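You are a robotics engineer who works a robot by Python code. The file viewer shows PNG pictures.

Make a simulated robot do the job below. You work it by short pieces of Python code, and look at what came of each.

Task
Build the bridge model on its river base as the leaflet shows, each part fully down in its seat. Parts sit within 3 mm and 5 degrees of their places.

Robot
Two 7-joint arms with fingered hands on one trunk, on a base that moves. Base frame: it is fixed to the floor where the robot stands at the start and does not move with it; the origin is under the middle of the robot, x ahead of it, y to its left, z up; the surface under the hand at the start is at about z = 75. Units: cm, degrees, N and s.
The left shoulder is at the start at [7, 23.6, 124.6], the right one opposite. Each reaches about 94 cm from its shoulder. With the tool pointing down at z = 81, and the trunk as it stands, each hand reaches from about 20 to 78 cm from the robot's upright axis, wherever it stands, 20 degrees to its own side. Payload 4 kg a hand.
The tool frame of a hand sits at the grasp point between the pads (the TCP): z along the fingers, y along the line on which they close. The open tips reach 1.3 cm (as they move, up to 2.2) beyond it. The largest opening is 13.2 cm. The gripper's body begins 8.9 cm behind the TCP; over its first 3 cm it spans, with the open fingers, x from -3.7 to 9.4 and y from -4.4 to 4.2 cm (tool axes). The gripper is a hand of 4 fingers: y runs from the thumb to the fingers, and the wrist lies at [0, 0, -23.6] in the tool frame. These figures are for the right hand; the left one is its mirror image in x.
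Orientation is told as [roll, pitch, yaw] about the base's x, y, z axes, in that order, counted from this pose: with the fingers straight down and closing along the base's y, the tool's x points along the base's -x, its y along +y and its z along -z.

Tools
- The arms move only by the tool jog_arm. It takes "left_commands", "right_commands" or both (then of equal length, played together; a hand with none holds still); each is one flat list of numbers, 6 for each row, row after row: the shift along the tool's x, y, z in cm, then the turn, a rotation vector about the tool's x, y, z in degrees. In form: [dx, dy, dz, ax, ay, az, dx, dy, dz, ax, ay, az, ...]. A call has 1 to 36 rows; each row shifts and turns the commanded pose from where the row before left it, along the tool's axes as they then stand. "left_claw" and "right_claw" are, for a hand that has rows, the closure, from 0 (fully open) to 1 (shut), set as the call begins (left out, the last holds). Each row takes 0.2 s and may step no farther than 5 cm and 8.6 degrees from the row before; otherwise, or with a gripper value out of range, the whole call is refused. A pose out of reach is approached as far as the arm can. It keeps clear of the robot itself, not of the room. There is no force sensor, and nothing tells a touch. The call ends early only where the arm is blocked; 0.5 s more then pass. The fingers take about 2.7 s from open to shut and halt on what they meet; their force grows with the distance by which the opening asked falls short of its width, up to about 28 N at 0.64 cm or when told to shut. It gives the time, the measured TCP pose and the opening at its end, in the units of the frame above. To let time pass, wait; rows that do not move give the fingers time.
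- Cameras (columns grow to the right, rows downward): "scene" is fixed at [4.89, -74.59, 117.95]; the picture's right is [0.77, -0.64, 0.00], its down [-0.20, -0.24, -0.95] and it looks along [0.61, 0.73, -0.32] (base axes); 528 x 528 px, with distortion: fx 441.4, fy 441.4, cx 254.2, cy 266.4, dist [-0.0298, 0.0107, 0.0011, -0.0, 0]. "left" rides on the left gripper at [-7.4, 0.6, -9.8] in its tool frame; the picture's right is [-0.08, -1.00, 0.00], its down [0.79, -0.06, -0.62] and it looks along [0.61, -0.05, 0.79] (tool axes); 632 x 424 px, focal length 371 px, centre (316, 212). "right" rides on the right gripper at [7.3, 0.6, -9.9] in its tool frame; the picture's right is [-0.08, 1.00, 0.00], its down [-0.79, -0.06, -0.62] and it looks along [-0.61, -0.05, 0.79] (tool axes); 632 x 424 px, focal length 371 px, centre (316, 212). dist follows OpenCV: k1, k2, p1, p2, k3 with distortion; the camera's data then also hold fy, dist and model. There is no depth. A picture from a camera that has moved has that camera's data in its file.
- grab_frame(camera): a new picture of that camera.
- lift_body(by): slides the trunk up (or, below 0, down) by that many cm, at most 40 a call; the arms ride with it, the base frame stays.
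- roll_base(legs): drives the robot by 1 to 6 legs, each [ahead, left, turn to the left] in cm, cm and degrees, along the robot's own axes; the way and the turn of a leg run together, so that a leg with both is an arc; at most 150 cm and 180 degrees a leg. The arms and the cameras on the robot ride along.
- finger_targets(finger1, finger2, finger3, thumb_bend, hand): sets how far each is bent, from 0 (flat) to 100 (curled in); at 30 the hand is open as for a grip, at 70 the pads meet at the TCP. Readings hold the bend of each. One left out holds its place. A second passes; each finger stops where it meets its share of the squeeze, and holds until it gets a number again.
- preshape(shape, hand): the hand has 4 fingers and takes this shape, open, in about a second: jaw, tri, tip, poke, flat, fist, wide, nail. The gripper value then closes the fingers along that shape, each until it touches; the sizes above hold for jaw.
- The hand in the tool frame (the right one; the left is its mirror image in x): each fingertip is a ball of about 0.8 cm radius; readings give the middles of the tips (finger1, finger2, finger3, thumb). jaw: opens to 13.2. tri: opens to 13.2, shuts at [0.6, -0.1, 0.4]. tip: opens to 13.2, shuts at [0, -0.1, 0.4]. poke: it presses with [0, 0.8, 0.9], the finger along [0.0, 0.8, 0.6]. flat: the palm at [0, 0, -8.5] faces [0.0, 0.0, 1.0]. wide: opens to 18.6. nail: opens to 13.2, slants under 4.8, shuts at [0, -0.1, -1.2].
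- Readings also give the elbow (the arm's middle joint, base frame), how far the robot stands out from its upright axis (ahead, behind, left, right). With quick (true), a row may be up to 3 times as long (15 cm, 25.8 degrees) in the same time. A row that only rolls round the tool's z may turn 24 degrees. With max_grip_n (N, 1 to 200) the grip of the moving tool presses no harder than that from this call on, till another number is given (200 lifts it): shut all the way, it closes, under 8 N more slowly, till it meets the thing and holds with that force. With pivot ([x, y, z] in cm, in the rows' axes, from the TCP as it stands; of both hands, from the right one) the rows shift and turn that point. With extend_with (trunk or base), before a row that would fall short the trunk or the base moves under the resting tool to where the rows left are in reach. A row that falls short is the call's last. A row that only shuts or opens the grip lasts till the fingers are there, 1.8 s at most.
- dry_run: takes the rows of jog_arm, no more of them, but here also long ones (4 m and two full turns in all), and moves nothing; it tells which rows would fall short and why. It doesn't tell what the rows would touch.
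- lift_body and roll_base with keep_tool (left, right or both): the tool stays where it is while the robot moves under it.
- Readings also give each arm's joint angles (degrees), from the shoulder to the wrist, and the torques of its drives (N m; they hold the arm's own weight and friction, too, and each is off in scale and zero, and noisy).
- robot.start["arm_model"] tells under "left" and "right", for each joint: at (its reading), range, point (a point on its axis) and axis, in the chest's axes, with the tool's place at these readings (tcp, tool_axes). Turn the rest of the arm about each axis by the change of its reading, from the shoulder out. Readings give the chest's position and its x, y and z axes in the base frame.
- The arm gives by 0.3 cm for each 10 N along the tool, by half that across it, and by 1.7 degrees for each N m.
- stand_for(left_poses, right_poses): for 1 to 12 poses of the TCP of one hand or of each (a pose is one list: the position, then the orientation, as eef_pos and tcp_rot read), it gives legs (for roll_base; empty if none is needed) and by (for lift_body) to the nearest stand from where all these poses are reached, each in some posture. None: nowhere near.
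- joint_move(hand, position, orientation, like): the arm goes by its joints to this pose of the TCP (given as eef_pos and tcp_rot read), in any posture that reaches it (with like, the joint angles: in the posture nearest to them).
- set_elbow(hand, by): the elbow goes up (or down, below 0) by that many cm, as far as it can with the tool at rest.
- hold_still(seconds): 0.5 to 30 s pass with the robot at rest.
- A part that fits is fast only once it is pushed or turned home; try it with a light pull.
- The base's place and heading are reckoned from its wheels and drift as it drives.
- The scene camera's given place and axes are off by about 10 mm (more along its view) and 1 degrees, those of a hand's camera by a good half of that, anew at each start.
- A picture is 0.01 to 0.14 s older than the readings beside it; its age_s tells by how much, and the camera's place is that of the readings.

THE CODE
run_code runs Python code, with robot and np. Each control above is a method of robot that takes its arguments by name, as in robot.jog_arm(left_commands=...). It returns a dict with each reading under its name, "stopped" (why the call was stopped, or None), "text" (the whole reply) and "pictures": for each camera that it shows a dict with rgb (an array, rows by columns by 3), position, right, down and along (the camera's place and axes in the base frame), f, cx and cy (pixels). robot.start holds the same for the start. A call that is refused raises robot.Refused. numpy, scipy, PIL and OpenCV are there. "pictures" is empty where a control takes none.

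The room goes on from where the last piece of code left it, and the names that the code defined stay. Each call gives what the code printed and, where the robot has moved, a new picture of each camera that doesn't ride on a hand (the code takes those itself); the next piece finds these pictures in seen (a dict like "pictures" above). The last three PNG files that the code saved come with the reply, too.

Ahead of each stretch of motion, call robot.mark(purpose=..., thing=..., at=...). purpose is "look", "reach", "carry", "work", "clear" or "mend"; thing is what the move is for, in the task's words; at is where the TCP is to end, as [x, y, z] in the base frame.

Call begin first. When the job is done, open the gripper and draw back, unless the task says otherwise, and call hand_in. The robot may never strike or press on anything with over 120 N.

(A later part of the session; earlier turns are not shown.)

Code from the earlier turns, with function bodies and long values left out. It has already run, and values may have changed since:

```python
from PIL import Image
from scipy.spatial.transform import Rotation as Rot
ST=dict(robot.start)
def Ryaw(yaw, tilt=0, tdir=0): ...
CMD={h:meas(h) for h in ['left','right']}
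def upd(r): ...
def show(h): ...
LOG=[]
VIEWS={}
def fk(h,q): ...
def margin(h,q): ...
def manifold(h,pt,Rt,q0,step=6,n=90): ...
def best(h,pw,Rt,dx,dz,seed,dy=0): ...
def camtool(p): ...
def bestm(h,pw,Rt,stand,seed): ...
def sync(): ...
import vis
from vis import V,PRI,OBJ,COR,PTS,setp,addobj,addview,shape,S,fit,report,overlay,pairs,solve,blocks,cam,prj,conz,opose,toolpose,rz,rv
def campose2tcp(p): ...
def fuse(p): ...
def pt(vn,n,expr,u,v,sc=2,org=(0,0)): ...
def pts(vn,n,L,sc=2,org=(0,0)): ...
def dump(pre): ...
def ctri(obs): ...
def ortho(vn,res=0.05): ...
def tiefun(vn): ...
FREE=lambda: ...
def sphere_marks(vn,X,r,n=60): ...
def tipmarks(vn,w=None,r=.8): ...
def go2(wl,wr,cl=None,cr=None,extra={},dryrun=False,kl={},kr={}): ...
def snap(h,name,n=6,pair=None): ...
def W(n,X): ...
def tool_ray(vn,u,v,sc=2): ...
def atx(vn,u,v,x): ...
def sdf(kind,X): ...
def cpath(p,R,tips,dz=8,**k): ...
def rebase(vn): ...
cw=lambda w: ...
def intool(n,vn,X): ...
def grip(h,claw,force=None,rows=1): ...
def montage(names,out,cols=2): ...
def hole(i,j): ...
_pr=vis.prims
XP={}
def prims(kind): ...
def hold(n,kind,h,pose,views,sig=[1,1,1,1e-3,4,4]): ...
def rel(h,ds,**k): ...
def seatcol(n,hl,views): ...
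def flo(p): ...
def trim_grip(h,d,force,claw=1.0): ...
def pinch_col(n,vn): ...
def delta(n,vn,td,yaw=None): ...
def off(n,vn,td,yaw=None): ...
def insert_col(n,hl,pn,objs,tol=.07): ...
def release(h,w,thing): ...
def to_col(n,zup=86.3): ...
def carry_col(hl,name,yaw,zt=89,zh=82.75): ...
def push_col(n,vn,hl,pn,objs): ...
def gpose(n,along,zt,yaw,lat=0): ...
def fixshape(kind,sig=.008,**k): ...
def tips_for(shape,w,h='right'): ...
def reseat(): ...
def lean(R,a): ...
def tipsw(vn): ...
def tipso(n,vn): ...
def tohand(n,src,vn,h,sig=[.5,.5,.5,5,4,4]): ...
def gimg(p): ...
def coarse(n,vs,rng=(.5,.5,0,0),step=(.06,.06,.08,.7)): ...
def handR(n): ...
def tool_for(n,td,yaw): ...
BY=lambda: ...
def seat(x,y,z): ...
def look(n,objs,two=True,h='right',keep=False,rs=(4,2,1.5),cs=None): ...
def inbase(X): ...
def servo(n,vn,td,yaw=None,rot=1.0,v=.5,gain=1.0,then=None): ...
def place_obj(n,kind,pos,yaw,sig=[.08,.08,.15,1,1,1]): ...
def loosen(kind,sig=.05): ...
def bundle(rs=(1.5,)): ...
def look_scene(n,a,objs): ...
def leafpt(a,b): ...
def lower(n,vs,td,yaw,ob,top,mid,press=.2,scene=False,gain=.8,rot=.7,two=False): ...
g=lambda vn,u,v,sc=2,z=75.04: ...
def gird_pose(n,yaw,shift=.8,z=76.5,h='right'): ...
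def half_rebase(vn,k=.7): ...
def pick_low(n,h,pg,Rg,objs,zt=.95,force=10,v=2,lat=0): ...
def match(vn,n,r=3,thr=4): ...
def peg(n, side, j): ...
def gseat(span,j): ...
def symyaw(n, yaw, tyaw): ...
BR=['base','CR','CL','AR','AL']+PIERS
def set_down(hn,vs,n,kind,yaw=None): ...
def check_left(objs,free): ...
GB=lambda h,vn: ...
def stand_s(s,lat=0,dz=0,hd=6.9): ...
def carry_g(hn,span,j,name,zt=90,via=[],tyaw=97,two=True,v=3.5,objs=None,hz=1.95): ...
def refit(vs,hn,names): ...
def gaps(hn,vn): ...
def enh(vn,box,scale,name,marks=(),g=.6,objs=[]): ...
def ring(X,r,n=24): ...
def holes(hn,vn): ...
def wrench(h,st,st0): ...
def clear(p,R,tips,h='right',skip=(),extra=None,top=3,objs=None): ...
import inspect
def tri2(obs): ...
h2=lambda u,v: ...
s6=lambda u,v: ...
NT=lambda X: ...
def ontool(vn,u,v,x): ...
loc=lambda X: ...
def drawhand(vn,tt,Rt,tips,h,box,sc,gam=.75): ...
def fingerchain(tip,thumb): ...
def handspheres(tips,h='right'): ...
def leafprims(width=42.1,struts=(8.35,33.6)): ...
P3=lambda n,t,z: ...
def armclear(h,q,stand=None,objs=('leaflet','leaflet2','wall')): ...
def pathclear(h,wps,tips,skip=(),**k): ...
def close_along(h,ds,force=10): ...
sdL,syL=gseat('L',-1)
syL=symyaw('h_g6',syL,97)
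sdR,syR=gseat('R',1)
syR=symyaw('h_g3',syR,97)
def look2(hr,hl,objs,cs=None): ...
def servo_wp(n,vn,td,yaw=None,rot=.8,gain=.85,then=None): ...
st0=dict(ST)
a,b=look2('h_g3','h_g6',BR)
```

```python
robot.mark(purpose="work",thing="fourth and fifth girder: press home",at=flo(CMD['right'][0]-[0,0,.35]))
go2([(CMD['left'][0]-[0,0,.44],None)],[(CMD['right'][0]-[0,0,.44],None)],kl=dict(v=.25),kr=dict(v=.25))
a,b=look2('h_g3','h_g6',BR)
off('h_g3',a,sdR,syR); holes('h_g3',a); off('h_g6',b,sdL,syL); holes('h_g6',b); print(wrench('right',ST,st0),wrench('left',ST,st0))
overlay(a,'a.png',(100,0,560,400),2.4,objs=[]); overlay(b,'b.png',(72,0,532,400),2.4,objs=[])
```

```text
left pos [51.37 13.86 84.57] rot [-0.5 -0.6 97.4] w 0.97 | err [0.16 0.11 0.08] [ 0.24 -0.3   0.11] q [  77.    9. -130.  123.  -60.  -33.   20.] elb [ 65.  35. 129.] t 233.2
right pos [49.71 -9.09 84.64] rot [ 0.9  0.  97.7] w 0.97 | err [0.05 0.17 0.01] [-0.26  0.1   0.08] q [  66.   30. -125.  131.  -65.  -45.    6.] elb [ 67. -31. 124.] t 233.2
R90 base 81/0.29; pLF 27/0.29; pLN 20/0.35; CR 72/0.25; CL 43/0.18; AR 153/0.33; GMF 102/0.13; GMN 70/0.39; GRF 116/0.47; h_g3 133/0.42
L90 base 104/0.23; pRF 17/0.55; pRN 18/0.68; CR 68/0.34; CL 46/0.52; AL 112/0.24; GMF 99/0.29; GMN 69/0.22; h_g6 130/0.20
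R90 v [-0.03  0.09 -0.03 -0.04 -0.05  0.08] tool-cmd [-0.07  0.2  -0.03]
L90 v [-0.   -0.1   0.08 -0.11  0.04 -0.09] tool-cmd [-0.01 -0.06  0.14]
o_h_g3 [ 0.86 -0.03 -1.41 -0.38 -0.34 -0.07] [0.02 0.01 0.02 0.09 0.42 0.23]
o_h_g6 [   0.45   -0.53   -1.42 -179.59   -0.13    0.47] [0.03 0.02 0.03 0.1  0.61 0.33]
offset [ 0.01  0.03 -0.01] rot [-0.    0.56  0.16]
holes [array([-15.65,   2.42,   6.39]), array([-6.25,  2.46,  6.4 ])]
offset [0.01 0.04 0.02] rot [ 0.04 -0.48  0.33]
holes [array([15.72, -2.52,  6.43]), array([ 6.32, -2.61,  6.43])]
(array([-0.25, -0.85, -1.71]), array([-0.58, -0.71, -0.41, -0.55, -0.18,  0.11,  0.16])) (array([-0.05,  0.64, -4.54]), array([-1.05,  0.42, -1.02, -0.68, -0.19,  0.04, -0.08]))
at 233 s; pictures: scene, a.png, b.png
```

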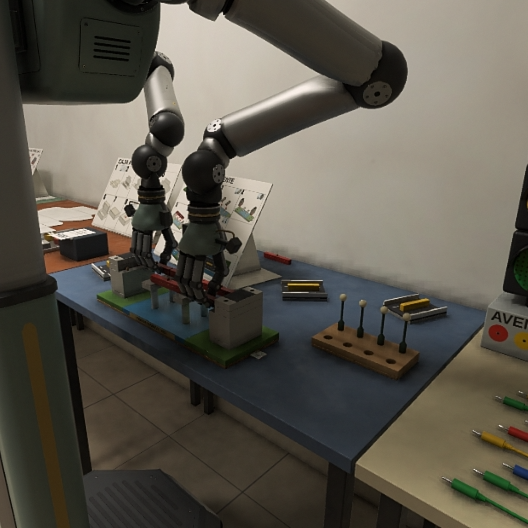

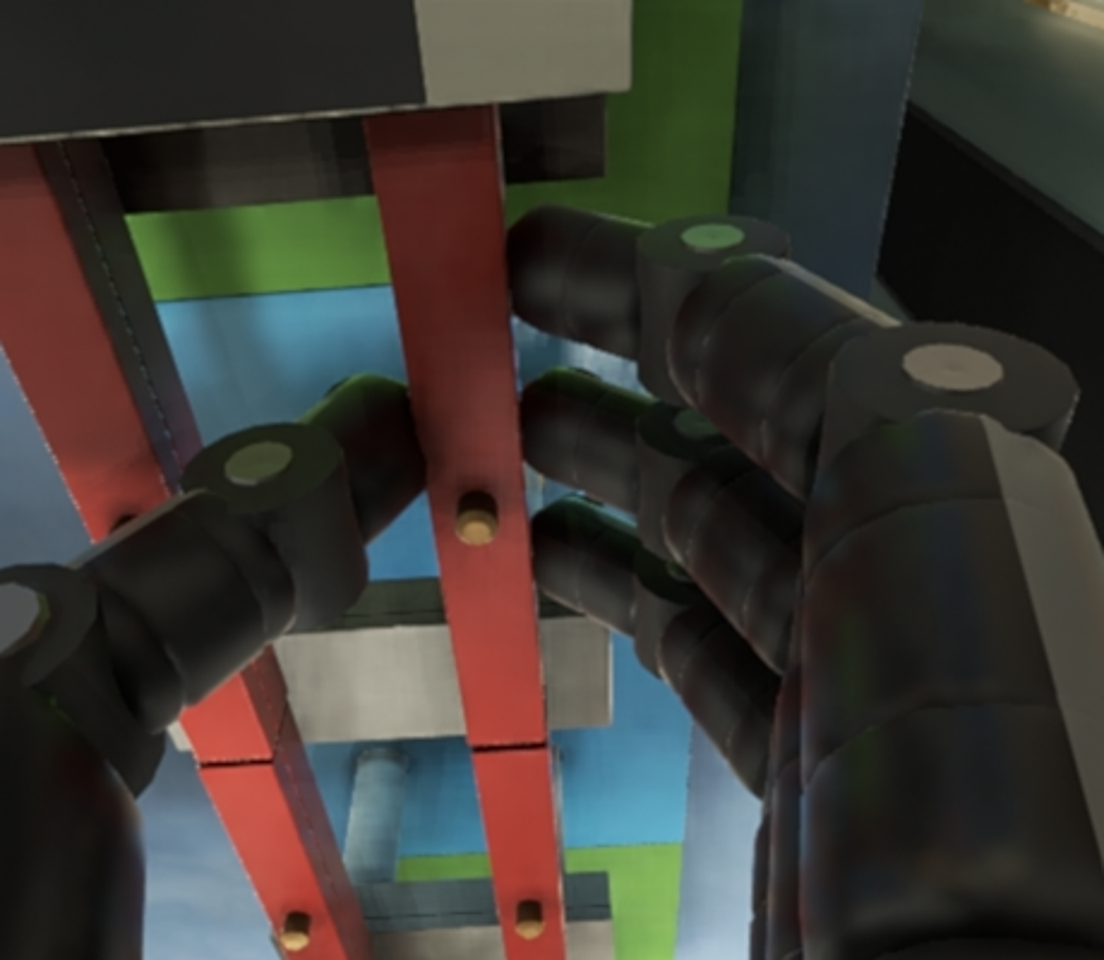

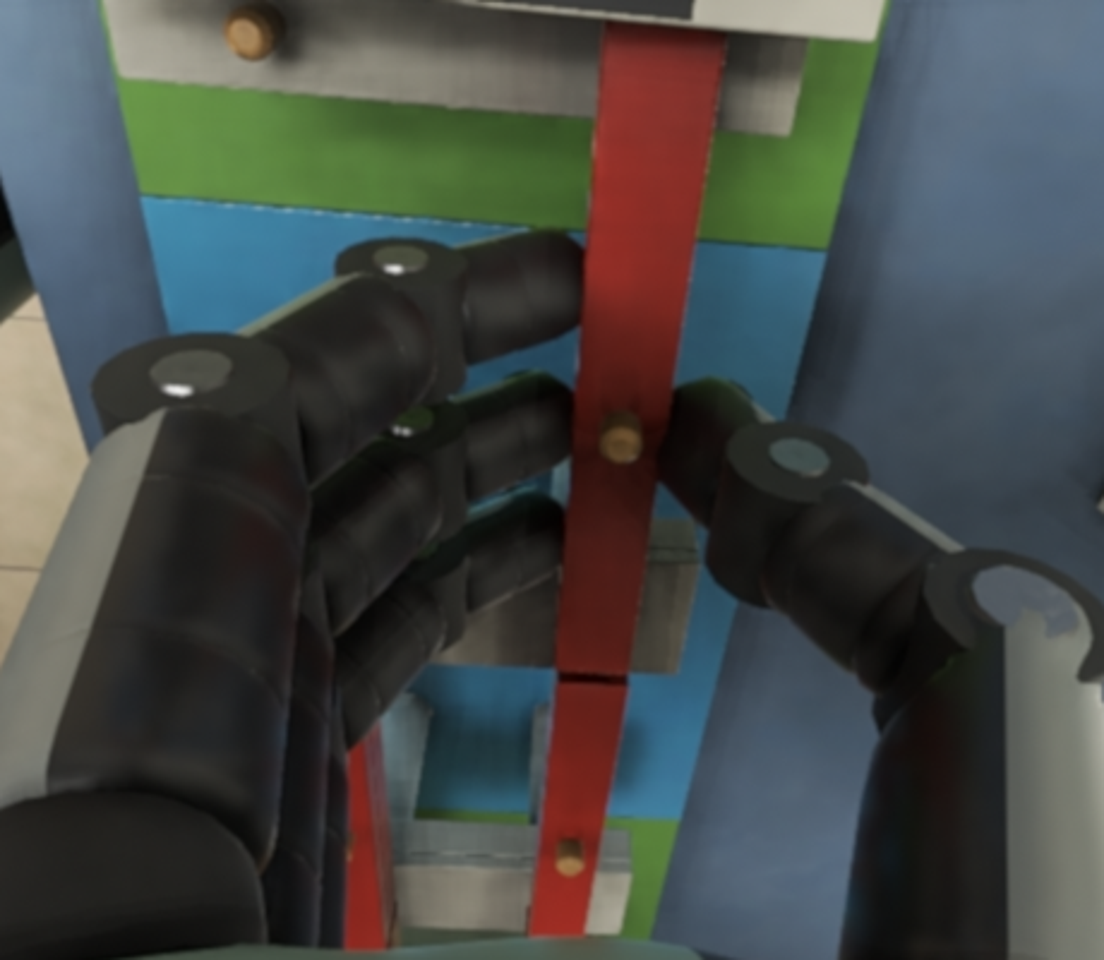

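```python
print(S('deck')); print(vis.prims('deck')); 
for n in ('dR','dM','dL'): print(n,V['o_'+n],OBJ[n]['views'])
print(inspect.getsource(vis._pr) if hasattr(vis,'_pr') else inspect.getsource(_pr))
```

```text
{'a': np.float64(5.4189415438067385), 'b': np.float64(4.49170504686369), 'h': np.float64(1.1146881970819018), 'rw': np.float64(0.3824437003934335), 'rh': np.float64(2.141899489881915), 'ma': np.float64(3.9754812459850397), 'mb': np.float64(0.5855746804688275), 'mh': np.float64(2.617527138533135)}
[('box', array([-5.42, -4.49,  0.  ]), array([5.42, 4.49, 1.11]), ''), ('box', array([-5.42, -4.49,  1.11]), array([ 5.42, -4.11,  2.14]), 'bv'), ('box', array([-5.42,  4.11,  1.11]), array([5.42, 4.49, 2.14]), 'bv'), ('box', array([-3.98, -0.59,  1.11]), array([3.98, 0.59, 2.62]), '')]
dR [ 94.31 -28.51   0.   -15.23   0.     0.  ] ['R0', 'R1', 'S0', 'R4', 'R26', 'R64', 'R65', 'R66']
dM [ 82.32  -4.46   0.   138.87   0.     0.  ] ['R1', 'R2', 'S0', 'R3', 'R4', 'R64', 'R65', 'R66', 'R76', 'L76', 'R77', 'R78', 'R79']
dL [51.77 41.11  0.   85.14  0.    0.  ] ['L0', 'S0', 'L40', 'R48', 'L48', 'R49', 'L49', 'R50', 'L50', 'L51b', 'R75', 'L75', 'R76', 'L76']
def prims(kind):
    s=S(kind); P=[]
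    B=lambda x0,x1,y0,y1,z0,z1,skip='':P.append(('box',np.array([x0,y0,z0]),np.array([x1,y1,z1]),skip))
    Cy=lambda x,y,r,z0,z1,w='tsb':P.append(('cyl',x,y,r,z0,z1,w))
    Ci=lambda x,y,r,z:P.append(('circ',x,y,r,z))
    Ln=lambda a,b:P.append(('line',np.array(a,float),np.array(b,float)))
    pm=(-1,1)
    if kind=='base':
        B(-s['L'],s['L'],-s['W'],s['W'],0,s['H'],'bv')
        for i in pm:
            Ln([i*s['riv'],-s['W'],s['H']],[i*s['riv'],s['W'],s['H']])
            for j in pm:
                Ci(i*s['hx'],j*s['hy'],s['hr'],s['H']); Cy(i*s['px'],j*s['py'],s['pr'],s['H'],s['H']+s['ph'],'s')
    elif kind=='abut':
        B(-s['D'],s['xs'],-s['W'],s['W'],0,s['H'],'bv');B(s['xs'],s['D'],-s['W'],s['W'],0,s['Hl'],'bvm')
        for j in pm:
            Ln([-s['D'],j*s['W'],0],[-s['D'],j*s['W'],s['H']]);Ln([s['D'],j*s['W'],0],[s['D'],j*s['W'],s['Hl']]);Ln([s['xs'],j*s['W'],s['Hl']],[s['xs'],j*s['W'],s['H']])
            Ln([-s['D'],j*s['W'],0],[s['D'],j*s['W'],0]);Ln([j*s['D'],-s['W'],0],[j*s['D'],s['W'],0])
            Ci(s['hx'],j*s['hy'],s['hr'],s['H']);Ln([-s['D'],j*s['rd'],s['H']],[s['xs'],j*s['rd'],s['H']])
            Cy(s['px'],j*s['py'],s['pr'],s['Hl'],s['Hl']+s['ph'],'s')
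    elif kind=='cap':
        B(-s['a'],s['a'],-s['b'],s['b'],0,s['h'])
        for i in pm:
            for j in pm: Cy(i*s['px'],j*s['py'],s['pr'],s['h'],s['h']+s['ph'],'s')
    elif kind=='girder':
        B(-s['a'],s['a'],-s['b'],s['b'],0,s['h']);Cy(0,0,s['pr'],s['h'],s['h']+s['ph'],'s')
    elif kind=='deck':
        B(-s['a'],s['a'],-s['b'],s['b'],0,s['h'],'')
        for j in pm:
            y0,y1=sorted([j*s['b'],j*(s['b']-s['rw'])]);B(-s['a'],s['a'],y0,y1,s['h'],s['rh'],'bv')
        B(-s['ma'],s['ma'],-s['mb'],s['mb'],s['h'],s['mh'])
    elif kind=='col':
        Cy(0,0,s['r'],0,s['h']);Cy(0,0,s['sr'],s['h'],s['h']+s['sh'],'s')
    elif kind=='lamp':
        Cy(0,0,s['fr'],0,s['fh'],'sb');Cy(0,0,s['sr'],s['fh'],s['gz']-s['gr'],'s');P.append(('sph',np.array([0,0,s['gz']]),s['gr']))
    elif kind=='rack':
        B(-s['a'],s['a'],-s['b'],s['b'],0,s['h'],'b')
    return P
at 233 s; pictures: none, as the robot has not moved
```

```python
def objbox(vn,n,m=12,pts=None):
    P=np.array([prj(cam(vn),W(n,X)) for X in (pts or [[x,y,z] for x in(-5.4,5.4) for y in(-4.5,4.5) for z in(0,2.6)])]); H_,W_=VIEWS[vn]['rgb'].shape[:2]
    return (int(max(0,P[:,0].min()-m)),int(max(0,P[:,1].min()-m)),int(min(W_,P[:,0].max()+m)),int(min(H_,P[:,1].max()+m)))
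def zoom(vn,box,sc,gam=.6,objs=(),f=None):
    keep=VIEWS[vn]['rgb']; VIEWS[vn]['rgb']=(255*(keep/255.)**gam).astype(np.uint8)
    try: overlay(vn,f or 't.png',box,sc,objs=list(objs))
    finally: VIEWS[vn]['rgb']=keep
    return np.array(Image.open(f or 't.png'))
def tile(ims,f,cols=2):
    H_=max(i.shape[0] for i in ims);W_=max(i.shape[1] for i in ims); rows=(len(ims)+cols-1)//cols; O=np.zeros((H_*rows,W_*cols,3),np.uint8)
    for k,i in enumerate(ims): O[k//cols*H_:k//cols*H_+i.shape[0],k%cols*W_:k%cols*W_+i.shape[1]]=i[...,:3]
    Image.fromarray(O).save(f)
ims=[]
for vn,n in [('R64','dR'),('R66','dR'),('R76','dM'),('R65','dM')]:
    bx=objbox(vn,n); sc=min(900/(bx[2]-bx[0]),700/(bx[3]-bx[1])); print(vn,bx,sc); ims.append(zoom(vn,bx,sc,objs=[n]))
tile(ims,'a.png')
ims=[]
for vn,n in [('L48','dL'),('R48','dL'),('L0','dL'),('S80','dR')]:
    bx=objbox(vn,n); sc=min(900/(bx[2]-bx[0]),700/(bx[3]-bx[1])); print(vn,bx,sc); ims.append(zoom(vn,bx,sc,objs=[n] if vn!='S80' else []))
tile(ims,'b.png'); import os; os.remove('t.png')
```

```text
R64 (92, 211, 301, 377) 4.216867469879518
R66 (33, 282, 296, 424) 3.4220532319391634
R76 (71, 0, 297, 202) 3.4653465346534653
R65 (482, 0, 632, 226) 3.0973451327433628
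L48 (182, 0, 418, 84) 3.8135593220338984
R48 (0, 0, 65, 134) 5.223880597014926
L0 (0, 0, 141, 93) 6.382978723404255
S80 (370, 279, 459, 335) 10.112359550561798
at 233 s; pictures: a.png, b.png
```

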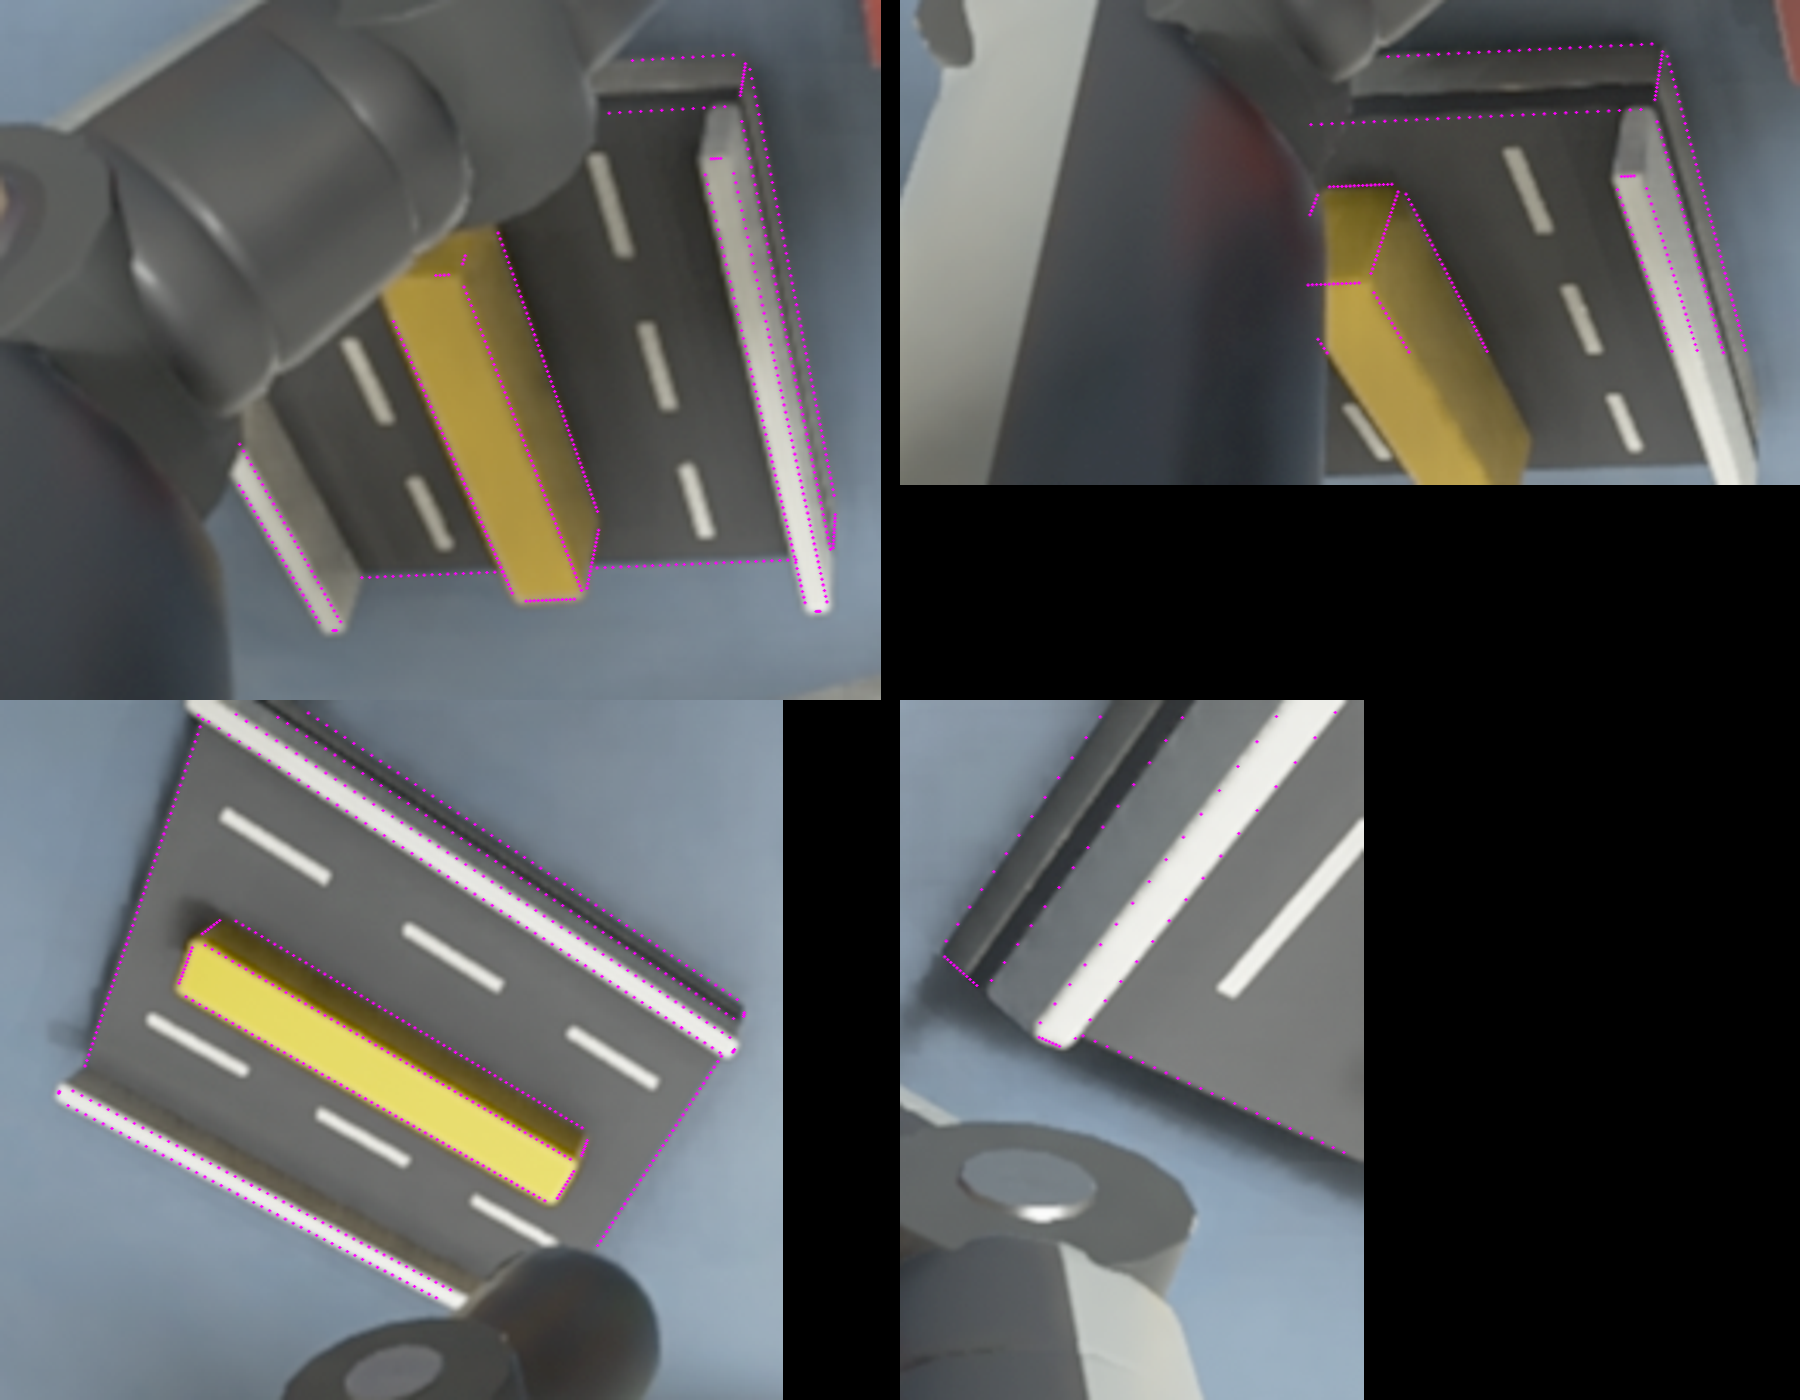

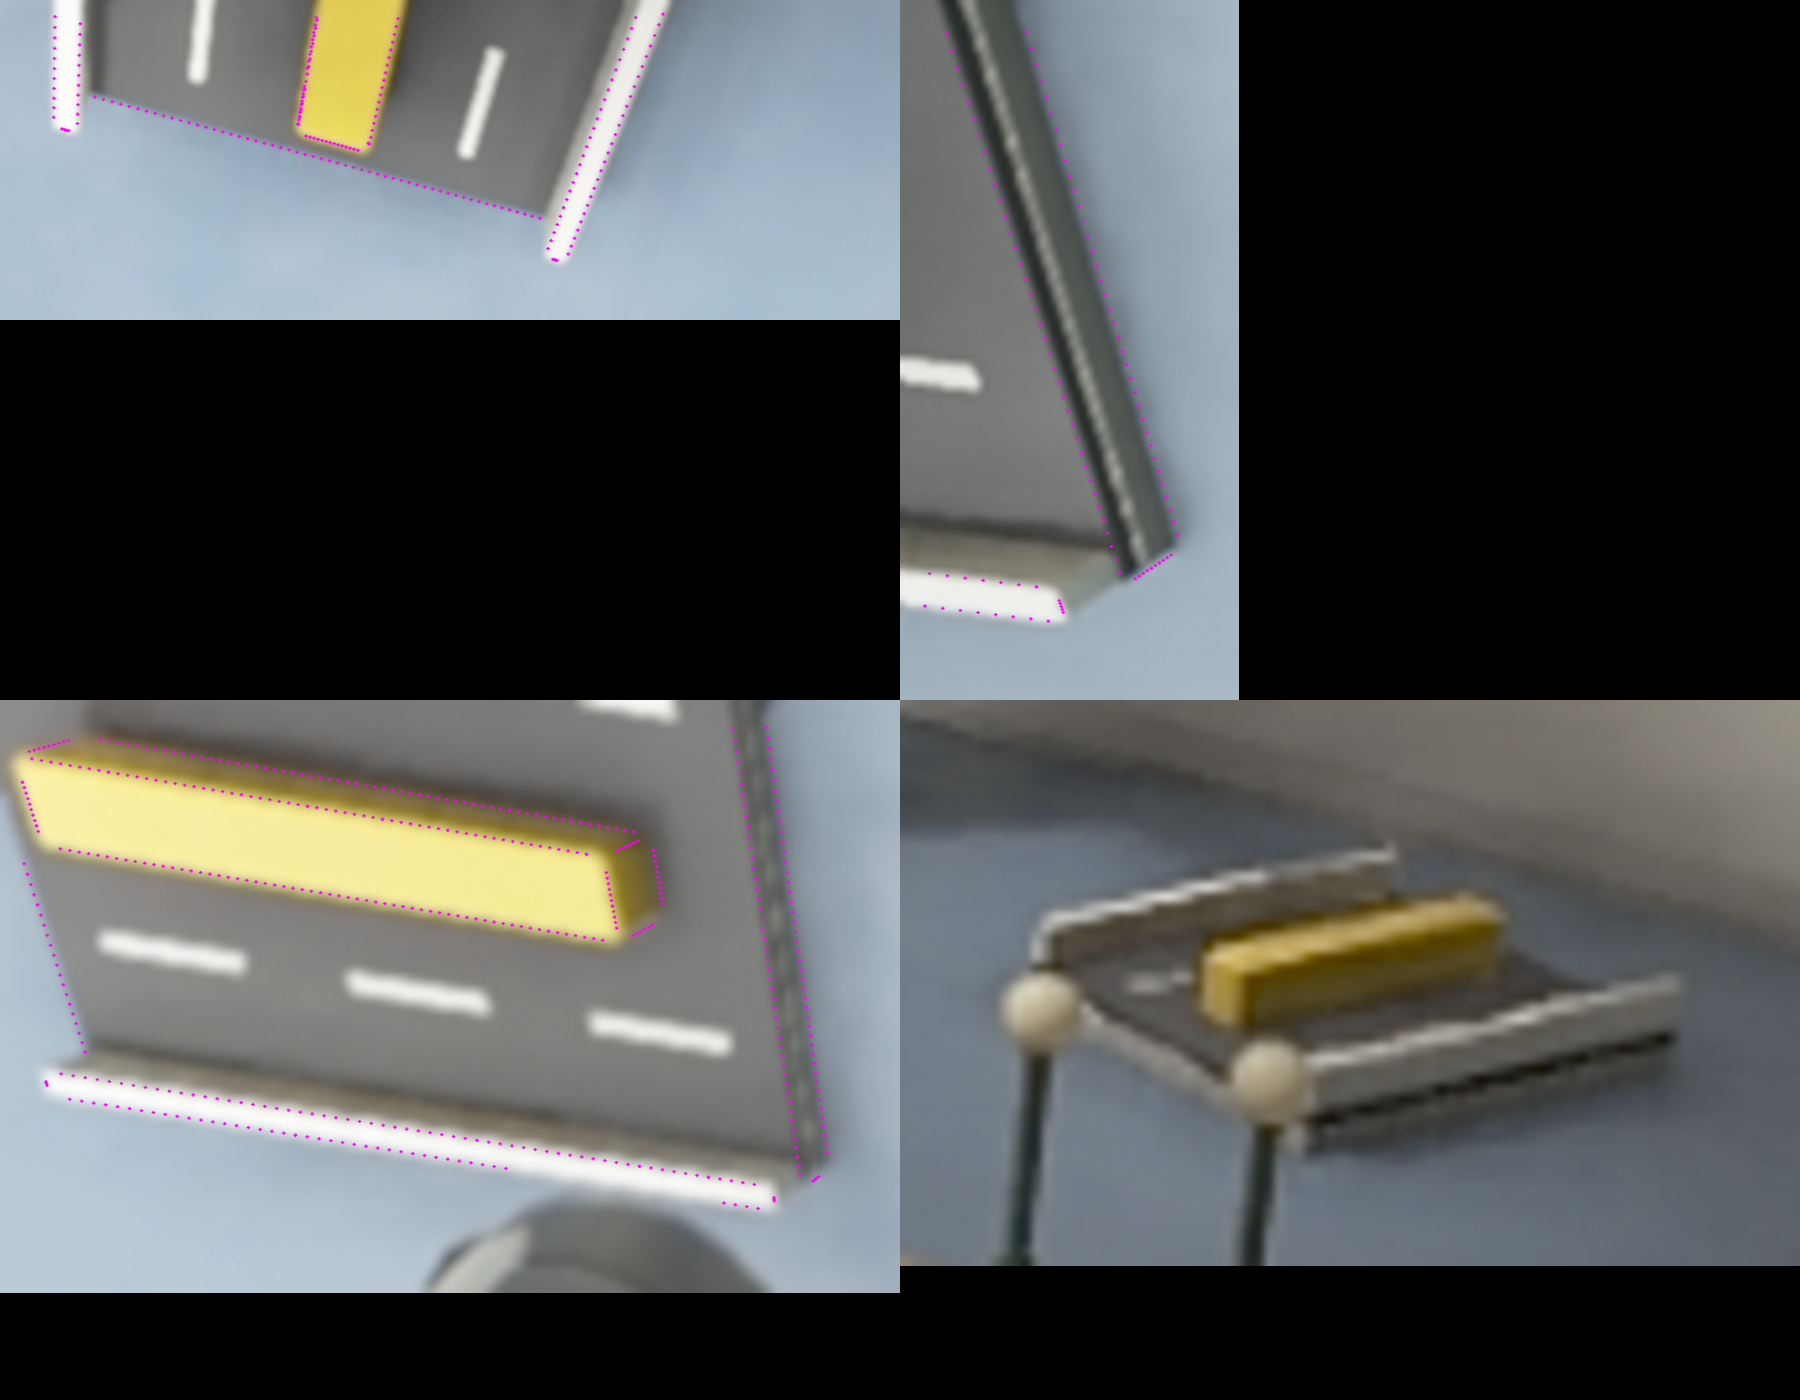

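```python
s0={k:float(v) for k,v in S('deck').items()}; shape('deck',sig=.15,**s0,dx=3.5,dl=1.0,dy=2.35,dw=.13)
_prb=vis._pr if hasattr(vis,'_pr') else _pr
def deckprims(s):
    P=_prb('deck')
    for i in(-1,0,1):
        for j in(-1,1):
            x,y=i*s['dx'],j*s['dy']
            for k in(-1,1):
                P.append(('line',np.array([x-s['dl'],y+k*s['dw'],s['h']+.005]),np.array([x+s['dl'],y+k*s['dw'],s['h']+.005])))
                P.append(('line',np.array([x+k*s['dl'],y-s['dw']*2,s['h']+.005]),np.array([x+k*s['dl'],y+s['dw']*2,s['h']+.005])))
    return P
XP['deck']=deckprims
for vn,n,uv in [('R76','dM',[(71+225/3.465,(814-700)/3.465),(71+328/3.465,(880-700)/3.465),(71+406/3.465,(929-700)/3.465),(71+501/3.465,(987-700)/3.465),(71+570/3.465,(1032-700)/3.465),(71+657/3.465,(1084-700)/3.465),(71+150/3.465,(1018-700)/3.465)])]:
    t,R=opose(n)
    for u,v in uv: print((conz(vn,u-.35,v-.35,75.04+1.11)-t)@R)
```

```text
[-4.58  2.37  1.12]
[-2.57  2.34  1.12]
[-0.98  2.34  1.12]
[1.04 2.36 1.12]
[2.61 2.33 1.12]
[4.63 2.37 1.12]
[-4.59 -2.32  1.12]
at 233 s; pictures: none, as the robot has not moved
```

```python
shape('deck',sig=.1,**s0,dx=3.6,dl=1.0,dy=2.35,dw=.13)
def deckprims(s):
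    P=_prb('deck')
    for i in(-1,0,1):
        for j in(-1,1):
            x,y=i*s['dx'],j*s['dy']
            for k in(-1,1):
                P.append(('line',np.array([x-s['dl'],y+k*s['dw'],s['h']+.005]),np.array([x+s['dl'],y+k*s['dw'],s['h']+.005])))
                P.append(('line',np.array([x+k*s['dl'],y-s['dw']*1.3,s['h']+.005]),np.array([x+k*s['dl'],y+s['dw']*1.3,s['h']+.005])))
    return P
XP['deck']=deckprims
DK=['dR','dM','dL']; OBJ['dM']['views']=[v for v in OBJ['dM']['views'] if v not in('R78','R79')]
fit(pairs(None,DK),['o_'+n for n in DK]+['s_deck'],rs=(2,1.5,1.5)); report(pairs(None,DK)); print({k:round(float(v),3) for k,v in S('deck').items()})
for n in DK: print(n,V['o_'+n])
def deck_pose(n,yaw,h,shift=.8):
    R=Ryaw(yaw); m=1 if h=='right' else -1; p=W(n,[0,0,0])+R[:,0]*shift*m; p[2]=75.04+1.11+.97+.52; return p,R
pD,RD=deck_pose('dR',V['o_dR'][3],'right'); R4_=Ryaw(V['o_g4'][3]+180)
pg4=W('g4',[-.8,0,0])+R4_[:,1]*(.69+.82+.2-4.4); pg4[2]=76.75; print(pD,pg4,NT(pg4))
set_down('h_g3',[a],'GRN','girder'); set_down('h_g6',[b],'GLF','girder'); BR+=['GRN','GLF']
print(cpath(pg4,R4_,tips_for('jaw',7.2,'left'),dz=29,h='left'),cpath(pD,RD,tips_for('jaw',2.5,'right'),dz=8,h='right'))
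cl,cr=CMD['left'][0],CMD['right'][0]
wl=[(cl+[0,0,5],None,2),([60,16,99],Ryaw(140),4),([77,17,106],Ryaw(215),4),([pg4[0]-2.5,pg4[1]-.3,105.6],Ryaw(262),1.5),([pg4[0]-.5,pg4[1],105],R4_)]
wr=[(cr+[0,0,5],None,2),([66,-15,94],Ryaw(55),5),(pD+[0,0,19],RD)]
print(pathclear('left',wl,tips_for('jaw',2.8,'left'),w=8.2),pathclear('left',wl[1:],tips_for('jaw',7.2,'left'),w=8.2,start=None)); print(pathclear('right',wr,tips_for('jaw',1.9,'right')))
go2(wl,wr,dryrun=True,kl=dict(w=8.2))
```

```text
R0 dR 181/0.27
R1 dR 243/0.19; dM 412/0.22
S0 dR 145/0.35; dM 54/0.41; dL 88/0.32
R4 dR 53/0.45; dM 55/0.29
R26 dR 37/0.10
R64 dR 458/0.14; dM 261/0.11
R65 dR 261/0.37; dM 147/0.14
R66 dR 223/0.27; dM 149/0.12
R2 dM 327/0.21
R3 dM 361/0.18
R76 dM 710/0.09
L76 dM 50/0.90; dL 397/0.14
R77 dM 214/0.28
L0 dL 323/0.17
L40 dL 220/0.11
R48 dL 105/0.18
L48 dL 226/0.08
R49 dL 84/0.19
L49 dL 226/0.06
R50 dL 76/0.25
L50 dL 224/0.08
L51b dL 226/0.08
R75 dL 34/0.22
L75 dL 428/0.13
{'a': 5.425, 'b': 4.49, 'h': 1.102, 'rw': 0.381, 'rh': 2.142, 'ma': 3.974, 'mb': 0.585, 'mh': 2.622, 'dx': 3.595, 'dl': 1.005, 'dy': 2.349, 'dw': 0.113}
dR [ 94.31 -28.5    0.   -15.19   0.     0.  ]
dM [ 82.31  -4.46   0.   138.86   0.     0.  ]
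dL [51.77 41.11  0.   85.09  0.    0.  ]
[ 93.54 -28.29  77.64] [93.58 19.16 76.75] [95.25  7.22 76.75]
[('g4', 0.2), ('table', 0.34), ('wall', 0.47)] [('dR', 0.13), ('table', 1.23), ('wall', 8.13)]
(24, [('GLF', (0.27, 0)), ('CL', (1.32, 0)), ('wall', (1.6, 23)), ('AL', (1.82, 0)), ('GMN', (2.24, 0))]) (23, [('wall', (0.96, 22)), ('CL', (1.0, 0)), ('AL', (1.71, 0)), ('GMN', (2.0, 0)), ('GLF', (2.07, 1))])
(17, [('GRN', (0.25, 0)), ('AR', (1.15, 0)), ('GRF', (1.22, 0)), ('CR', (2.45, 0)), ('GMN', (3.61, 0))])
24 every row is in reach
left fingertips at the last pose, as now bent (base frame): [[94.1, 16.9, 104.5], [94.0, 19.2, 104.5], [93.9, 21.5, 104.5], [91.3, 19.0, 104.7]]
right fingertips at the last pose, as now bent (base frame): [[91.5, -26.4, 96.1], [93.7, -27.0, 96.1], [95.9, -27.7, 96.1], [93.0, -29.6, 96.2]]
at 233 s; pictures: scene
```

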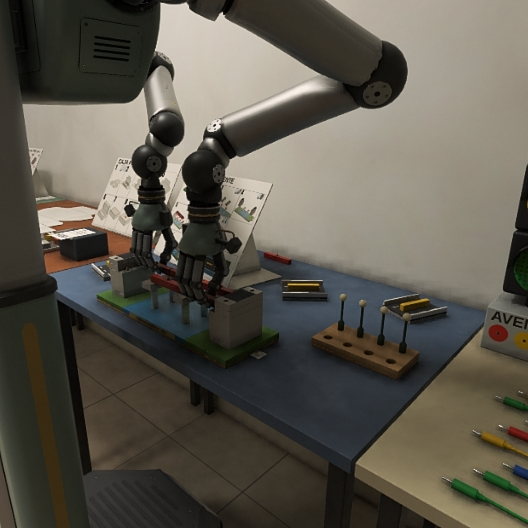

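```python
robot.mark(purpose="clear",thing="fourth and fifth girder",at=flo(cr+[0,0,4]))
r=upd(robot.jog_arm(left_commands=[0.]*6,right_commands=[0.]*6,left_claw=cw(7.2),right_claw=cw(2.5))); print(ST['left_width'],ST['right_width'],ST['left_fingertips'],ST['right_fingertips'])
go2([(cl+[0,0,4],None)],[(cr+[0,0,4],None)],kl=dict(v=2),kr=dict(v=2))
a,b=look2(None,None,BR)
prs=list(dict.fromkeys(pairs([a,b])+pairs(None,['GRN','GLF']))); fit(prs,['v_'+a,'v_'+b,'o_GRN','o_GLF'],rs=(2,1.5))
for n in ['GRN','GLF']: print(n,inbase(W(n,[0,0,0])),V['o_'+n][3:])
overlay(a,'a.png',(100,0,560,400),2); overlay(b,'b.png',(72,0,532,400),2)
```

```text
7.36 2.4 [[-2.25, 4.35, 0.54], [0.03, 4.28, 0.44], [2.33, 4.45, 0.52], [0.03, -4.76, 0.45]] [[2.31, 2.13, 0.45], [-0.01, 1.98, 0.46], [-2.25, 2.04, 0.46], [-0.01, -2.3, 0.38]]
left pos [51.42 13.66 88.36] rot [-0.5 -0.6 97.5] w 7.29 | err [ 0.21 -0.09 -0.13] [ 0.24 -0.3   0.21] q [  82.    9. -127.  128.  -64.  -30.   26.] elb [ 65.  35. 131.] t 236.5
right pos [49.65 -9.12 88.47] rot [ 0.9 -0.1 97.6] w 2.4 | err [-0.01  0.14 -0.16] [-0.16  0.11 -0.02] q [  71.   29. -124.  138.  -72.  -42.   16.] elb [ 69. -30. 127.] t 236.5
R91 base 113/0.39; pRN 5/0.40; pLF 16/0.21; pLN 14/0.59; CR 64/0.19; CL 101/0.24; AR 147/0.30; AL 12/0.30; GMF 155/0.21; GMN 121/0.19; GRF 102/0.16; GRN 134/0.30; GLF 31/0.47
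L91 base 175/0.20; pRF 13/0.39; pRN 13/0.79; pLF 7/0.03; pLN 14/0.14; CR 105/0.19; CL 115/0.52; AR 20/0.63; AL 61/0.19; GMF 122/0.31; GMN 156/0.30; GRF 34/0.24; GRN 60/0.44; GLF 135/0.33
R91 v [ 0.06  0.13 -0.02 -0.05 -0.03  0.06] tool-cmd [-0.08  0.18 -0.16]
L91 v [-0.02  0.02  0.03 -0.04  0.01 -0.04] tool-cmd [-0.01 -0.09 -0.01]
GRN [-11.04   2.43   6.52] [96.97 -0.35 -0.93]
GLF [11.06 -2.55  6.48] [-82.1    0.01  -0.4 ]
at 237 s; pictures: scene, a.png, b.png
```

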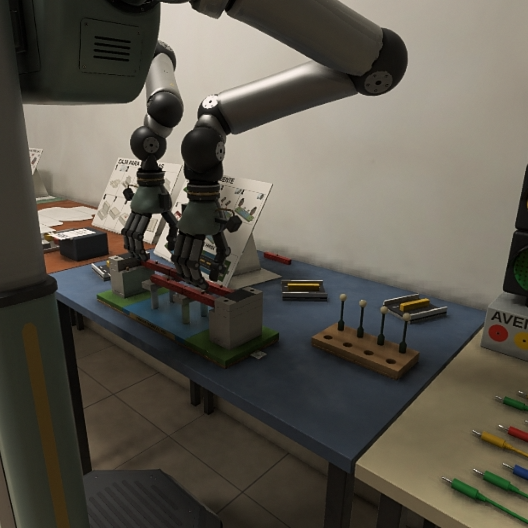

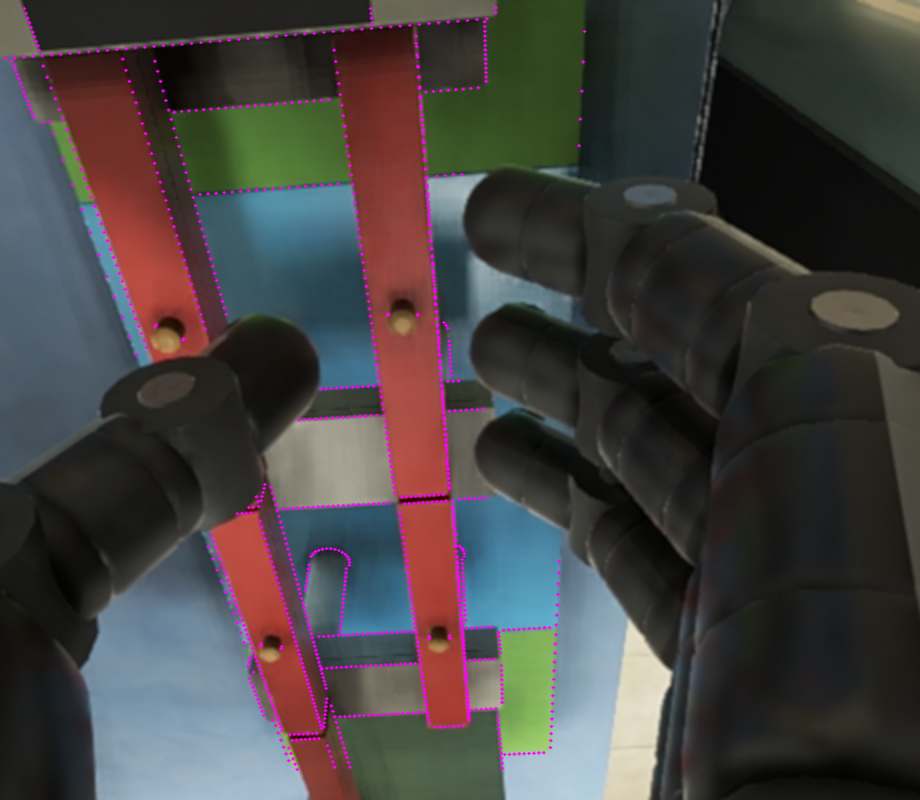

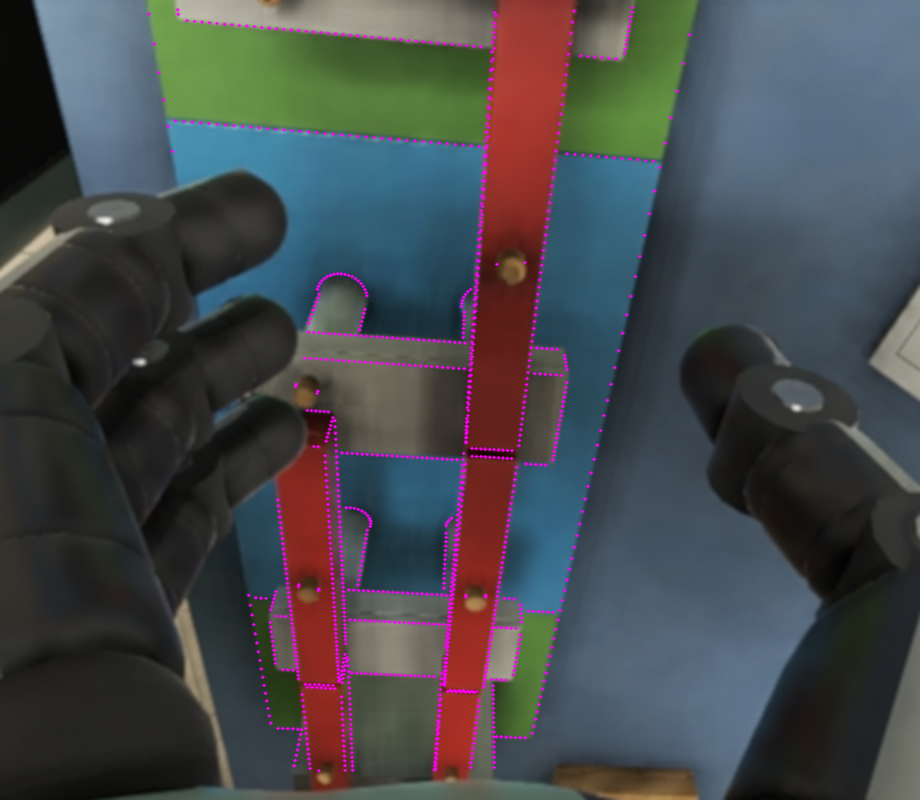

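```python
wl=[(cl+[0,0,7],None,2),([60,16,99],Ryaw(140),4),([77,17,106],Ryaw(215),4),([pg4[0]-2.7,pg4[1]-.3,105.6],Ryaw(262),1.5),([pg4[0]-.8,pg4[1],105],R4_)]
wr=[(cr+[0,0,6],None,2),([66,-15,94],Ryaw(55),5),(pD+[0,0,19],RD)]
robot.mark(purpose="reach",thing="sixth girder (left hand) and right deck (right hand)",at=flo(pg4))
go2(wl,wr,kl=dict(w=8.2)); print(NT(np.array(ST['left_eef_pos'])))
pl=np.array(ST['left_eef_pos']); print(cpath(pl-[0,0,14],R4_,np.array(ST['left_fingertips']),dz=14,h='left'))
assert NT(pl)[0]<94.95
r=upd(robot.lift_body(by=-14)); print(r['stopped']); LOG.append(r['text'])
for h in CMD: CMD[h]=(CMD[h][0]-[0,0,14],CMD[h][1]); show(h)
print(NT(np.array(ST['left_eef_pos'])),ST['chest position'])
vl=look(None,['g4'],two=False,h='left'); vr=look(None,['dR'],two=False,h='right')
overlay(vl[0],'a.png',None,2,marks=[np.array([P3(102.5,t,75.04) for t in range(0,90,1)])]); overlay(vr[0],'b.png',None,2)
```

```text
left pos [ 92.87  19.09 104.91] rot [ -0.1  -0.3 -87.1] w 7.29 | err [ 0.09 -0.07 -0.09] [-0.3   0.08 -0.12] q [  98.    4. -116.   52.  -74.   22.  136.] elb [ 67.  31. 142.] t 242.5
right pos [ 93.41 -28.14  96.58] rot [  0.   -0.1 -15.6] w 2.4 | err [-0.13  0.15 -0.06] [-0.03 -0.1  -0.41] q [  88.   44. -107.   66.  -72.    5.   46.] elb [ 67. -38. 137.] t 242.5
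[ 94.53   7.24 104.91]
[('wall', 1.17), ('leaflet', 2.68), ('g4', 12.64)]
None
left pos [92.86 19.15 91.  ] rot [ -0.1  -0.2 -87. ] w 7.29 | err [ 0.08 -0.01  0.  ] [-0.2   0.09 -0.02] q [  98.    3. -117.   52.  -74.   22.  136.] elb [ 67.  31. 128.] t 244.8
right pos [ 93.4  -28.28  82.69] rot [  0.   -0.1 -15.6] w 2.4 | err [-0.14  0.01  0.05] [-0.03 -0.1  -0.41] q [  88.   44. -107.   66.  -72.    6.   46.] elb [ 67. -38. 123.] t 244.8
[94.53  7.3  91.  ] [28.74, 3.54, 124.53]
L92 g4 118/0.14
L92 v [ 0.1   0.03  0.02  0.03 -0.1  -0.  ] tool-cmd [0.08 0.01 0.01] [-0.13 -0.09 -0.03]
R93 dR 499/0.21
R93 v [ 0.1  -0.07  0.07 -0.01 -0.03  0.09] tool-cmd [-0.16  0.    0.07] [-0.04 -0.2  -0.27]
at 245 s; pictures: scene, a.png, b.png
```

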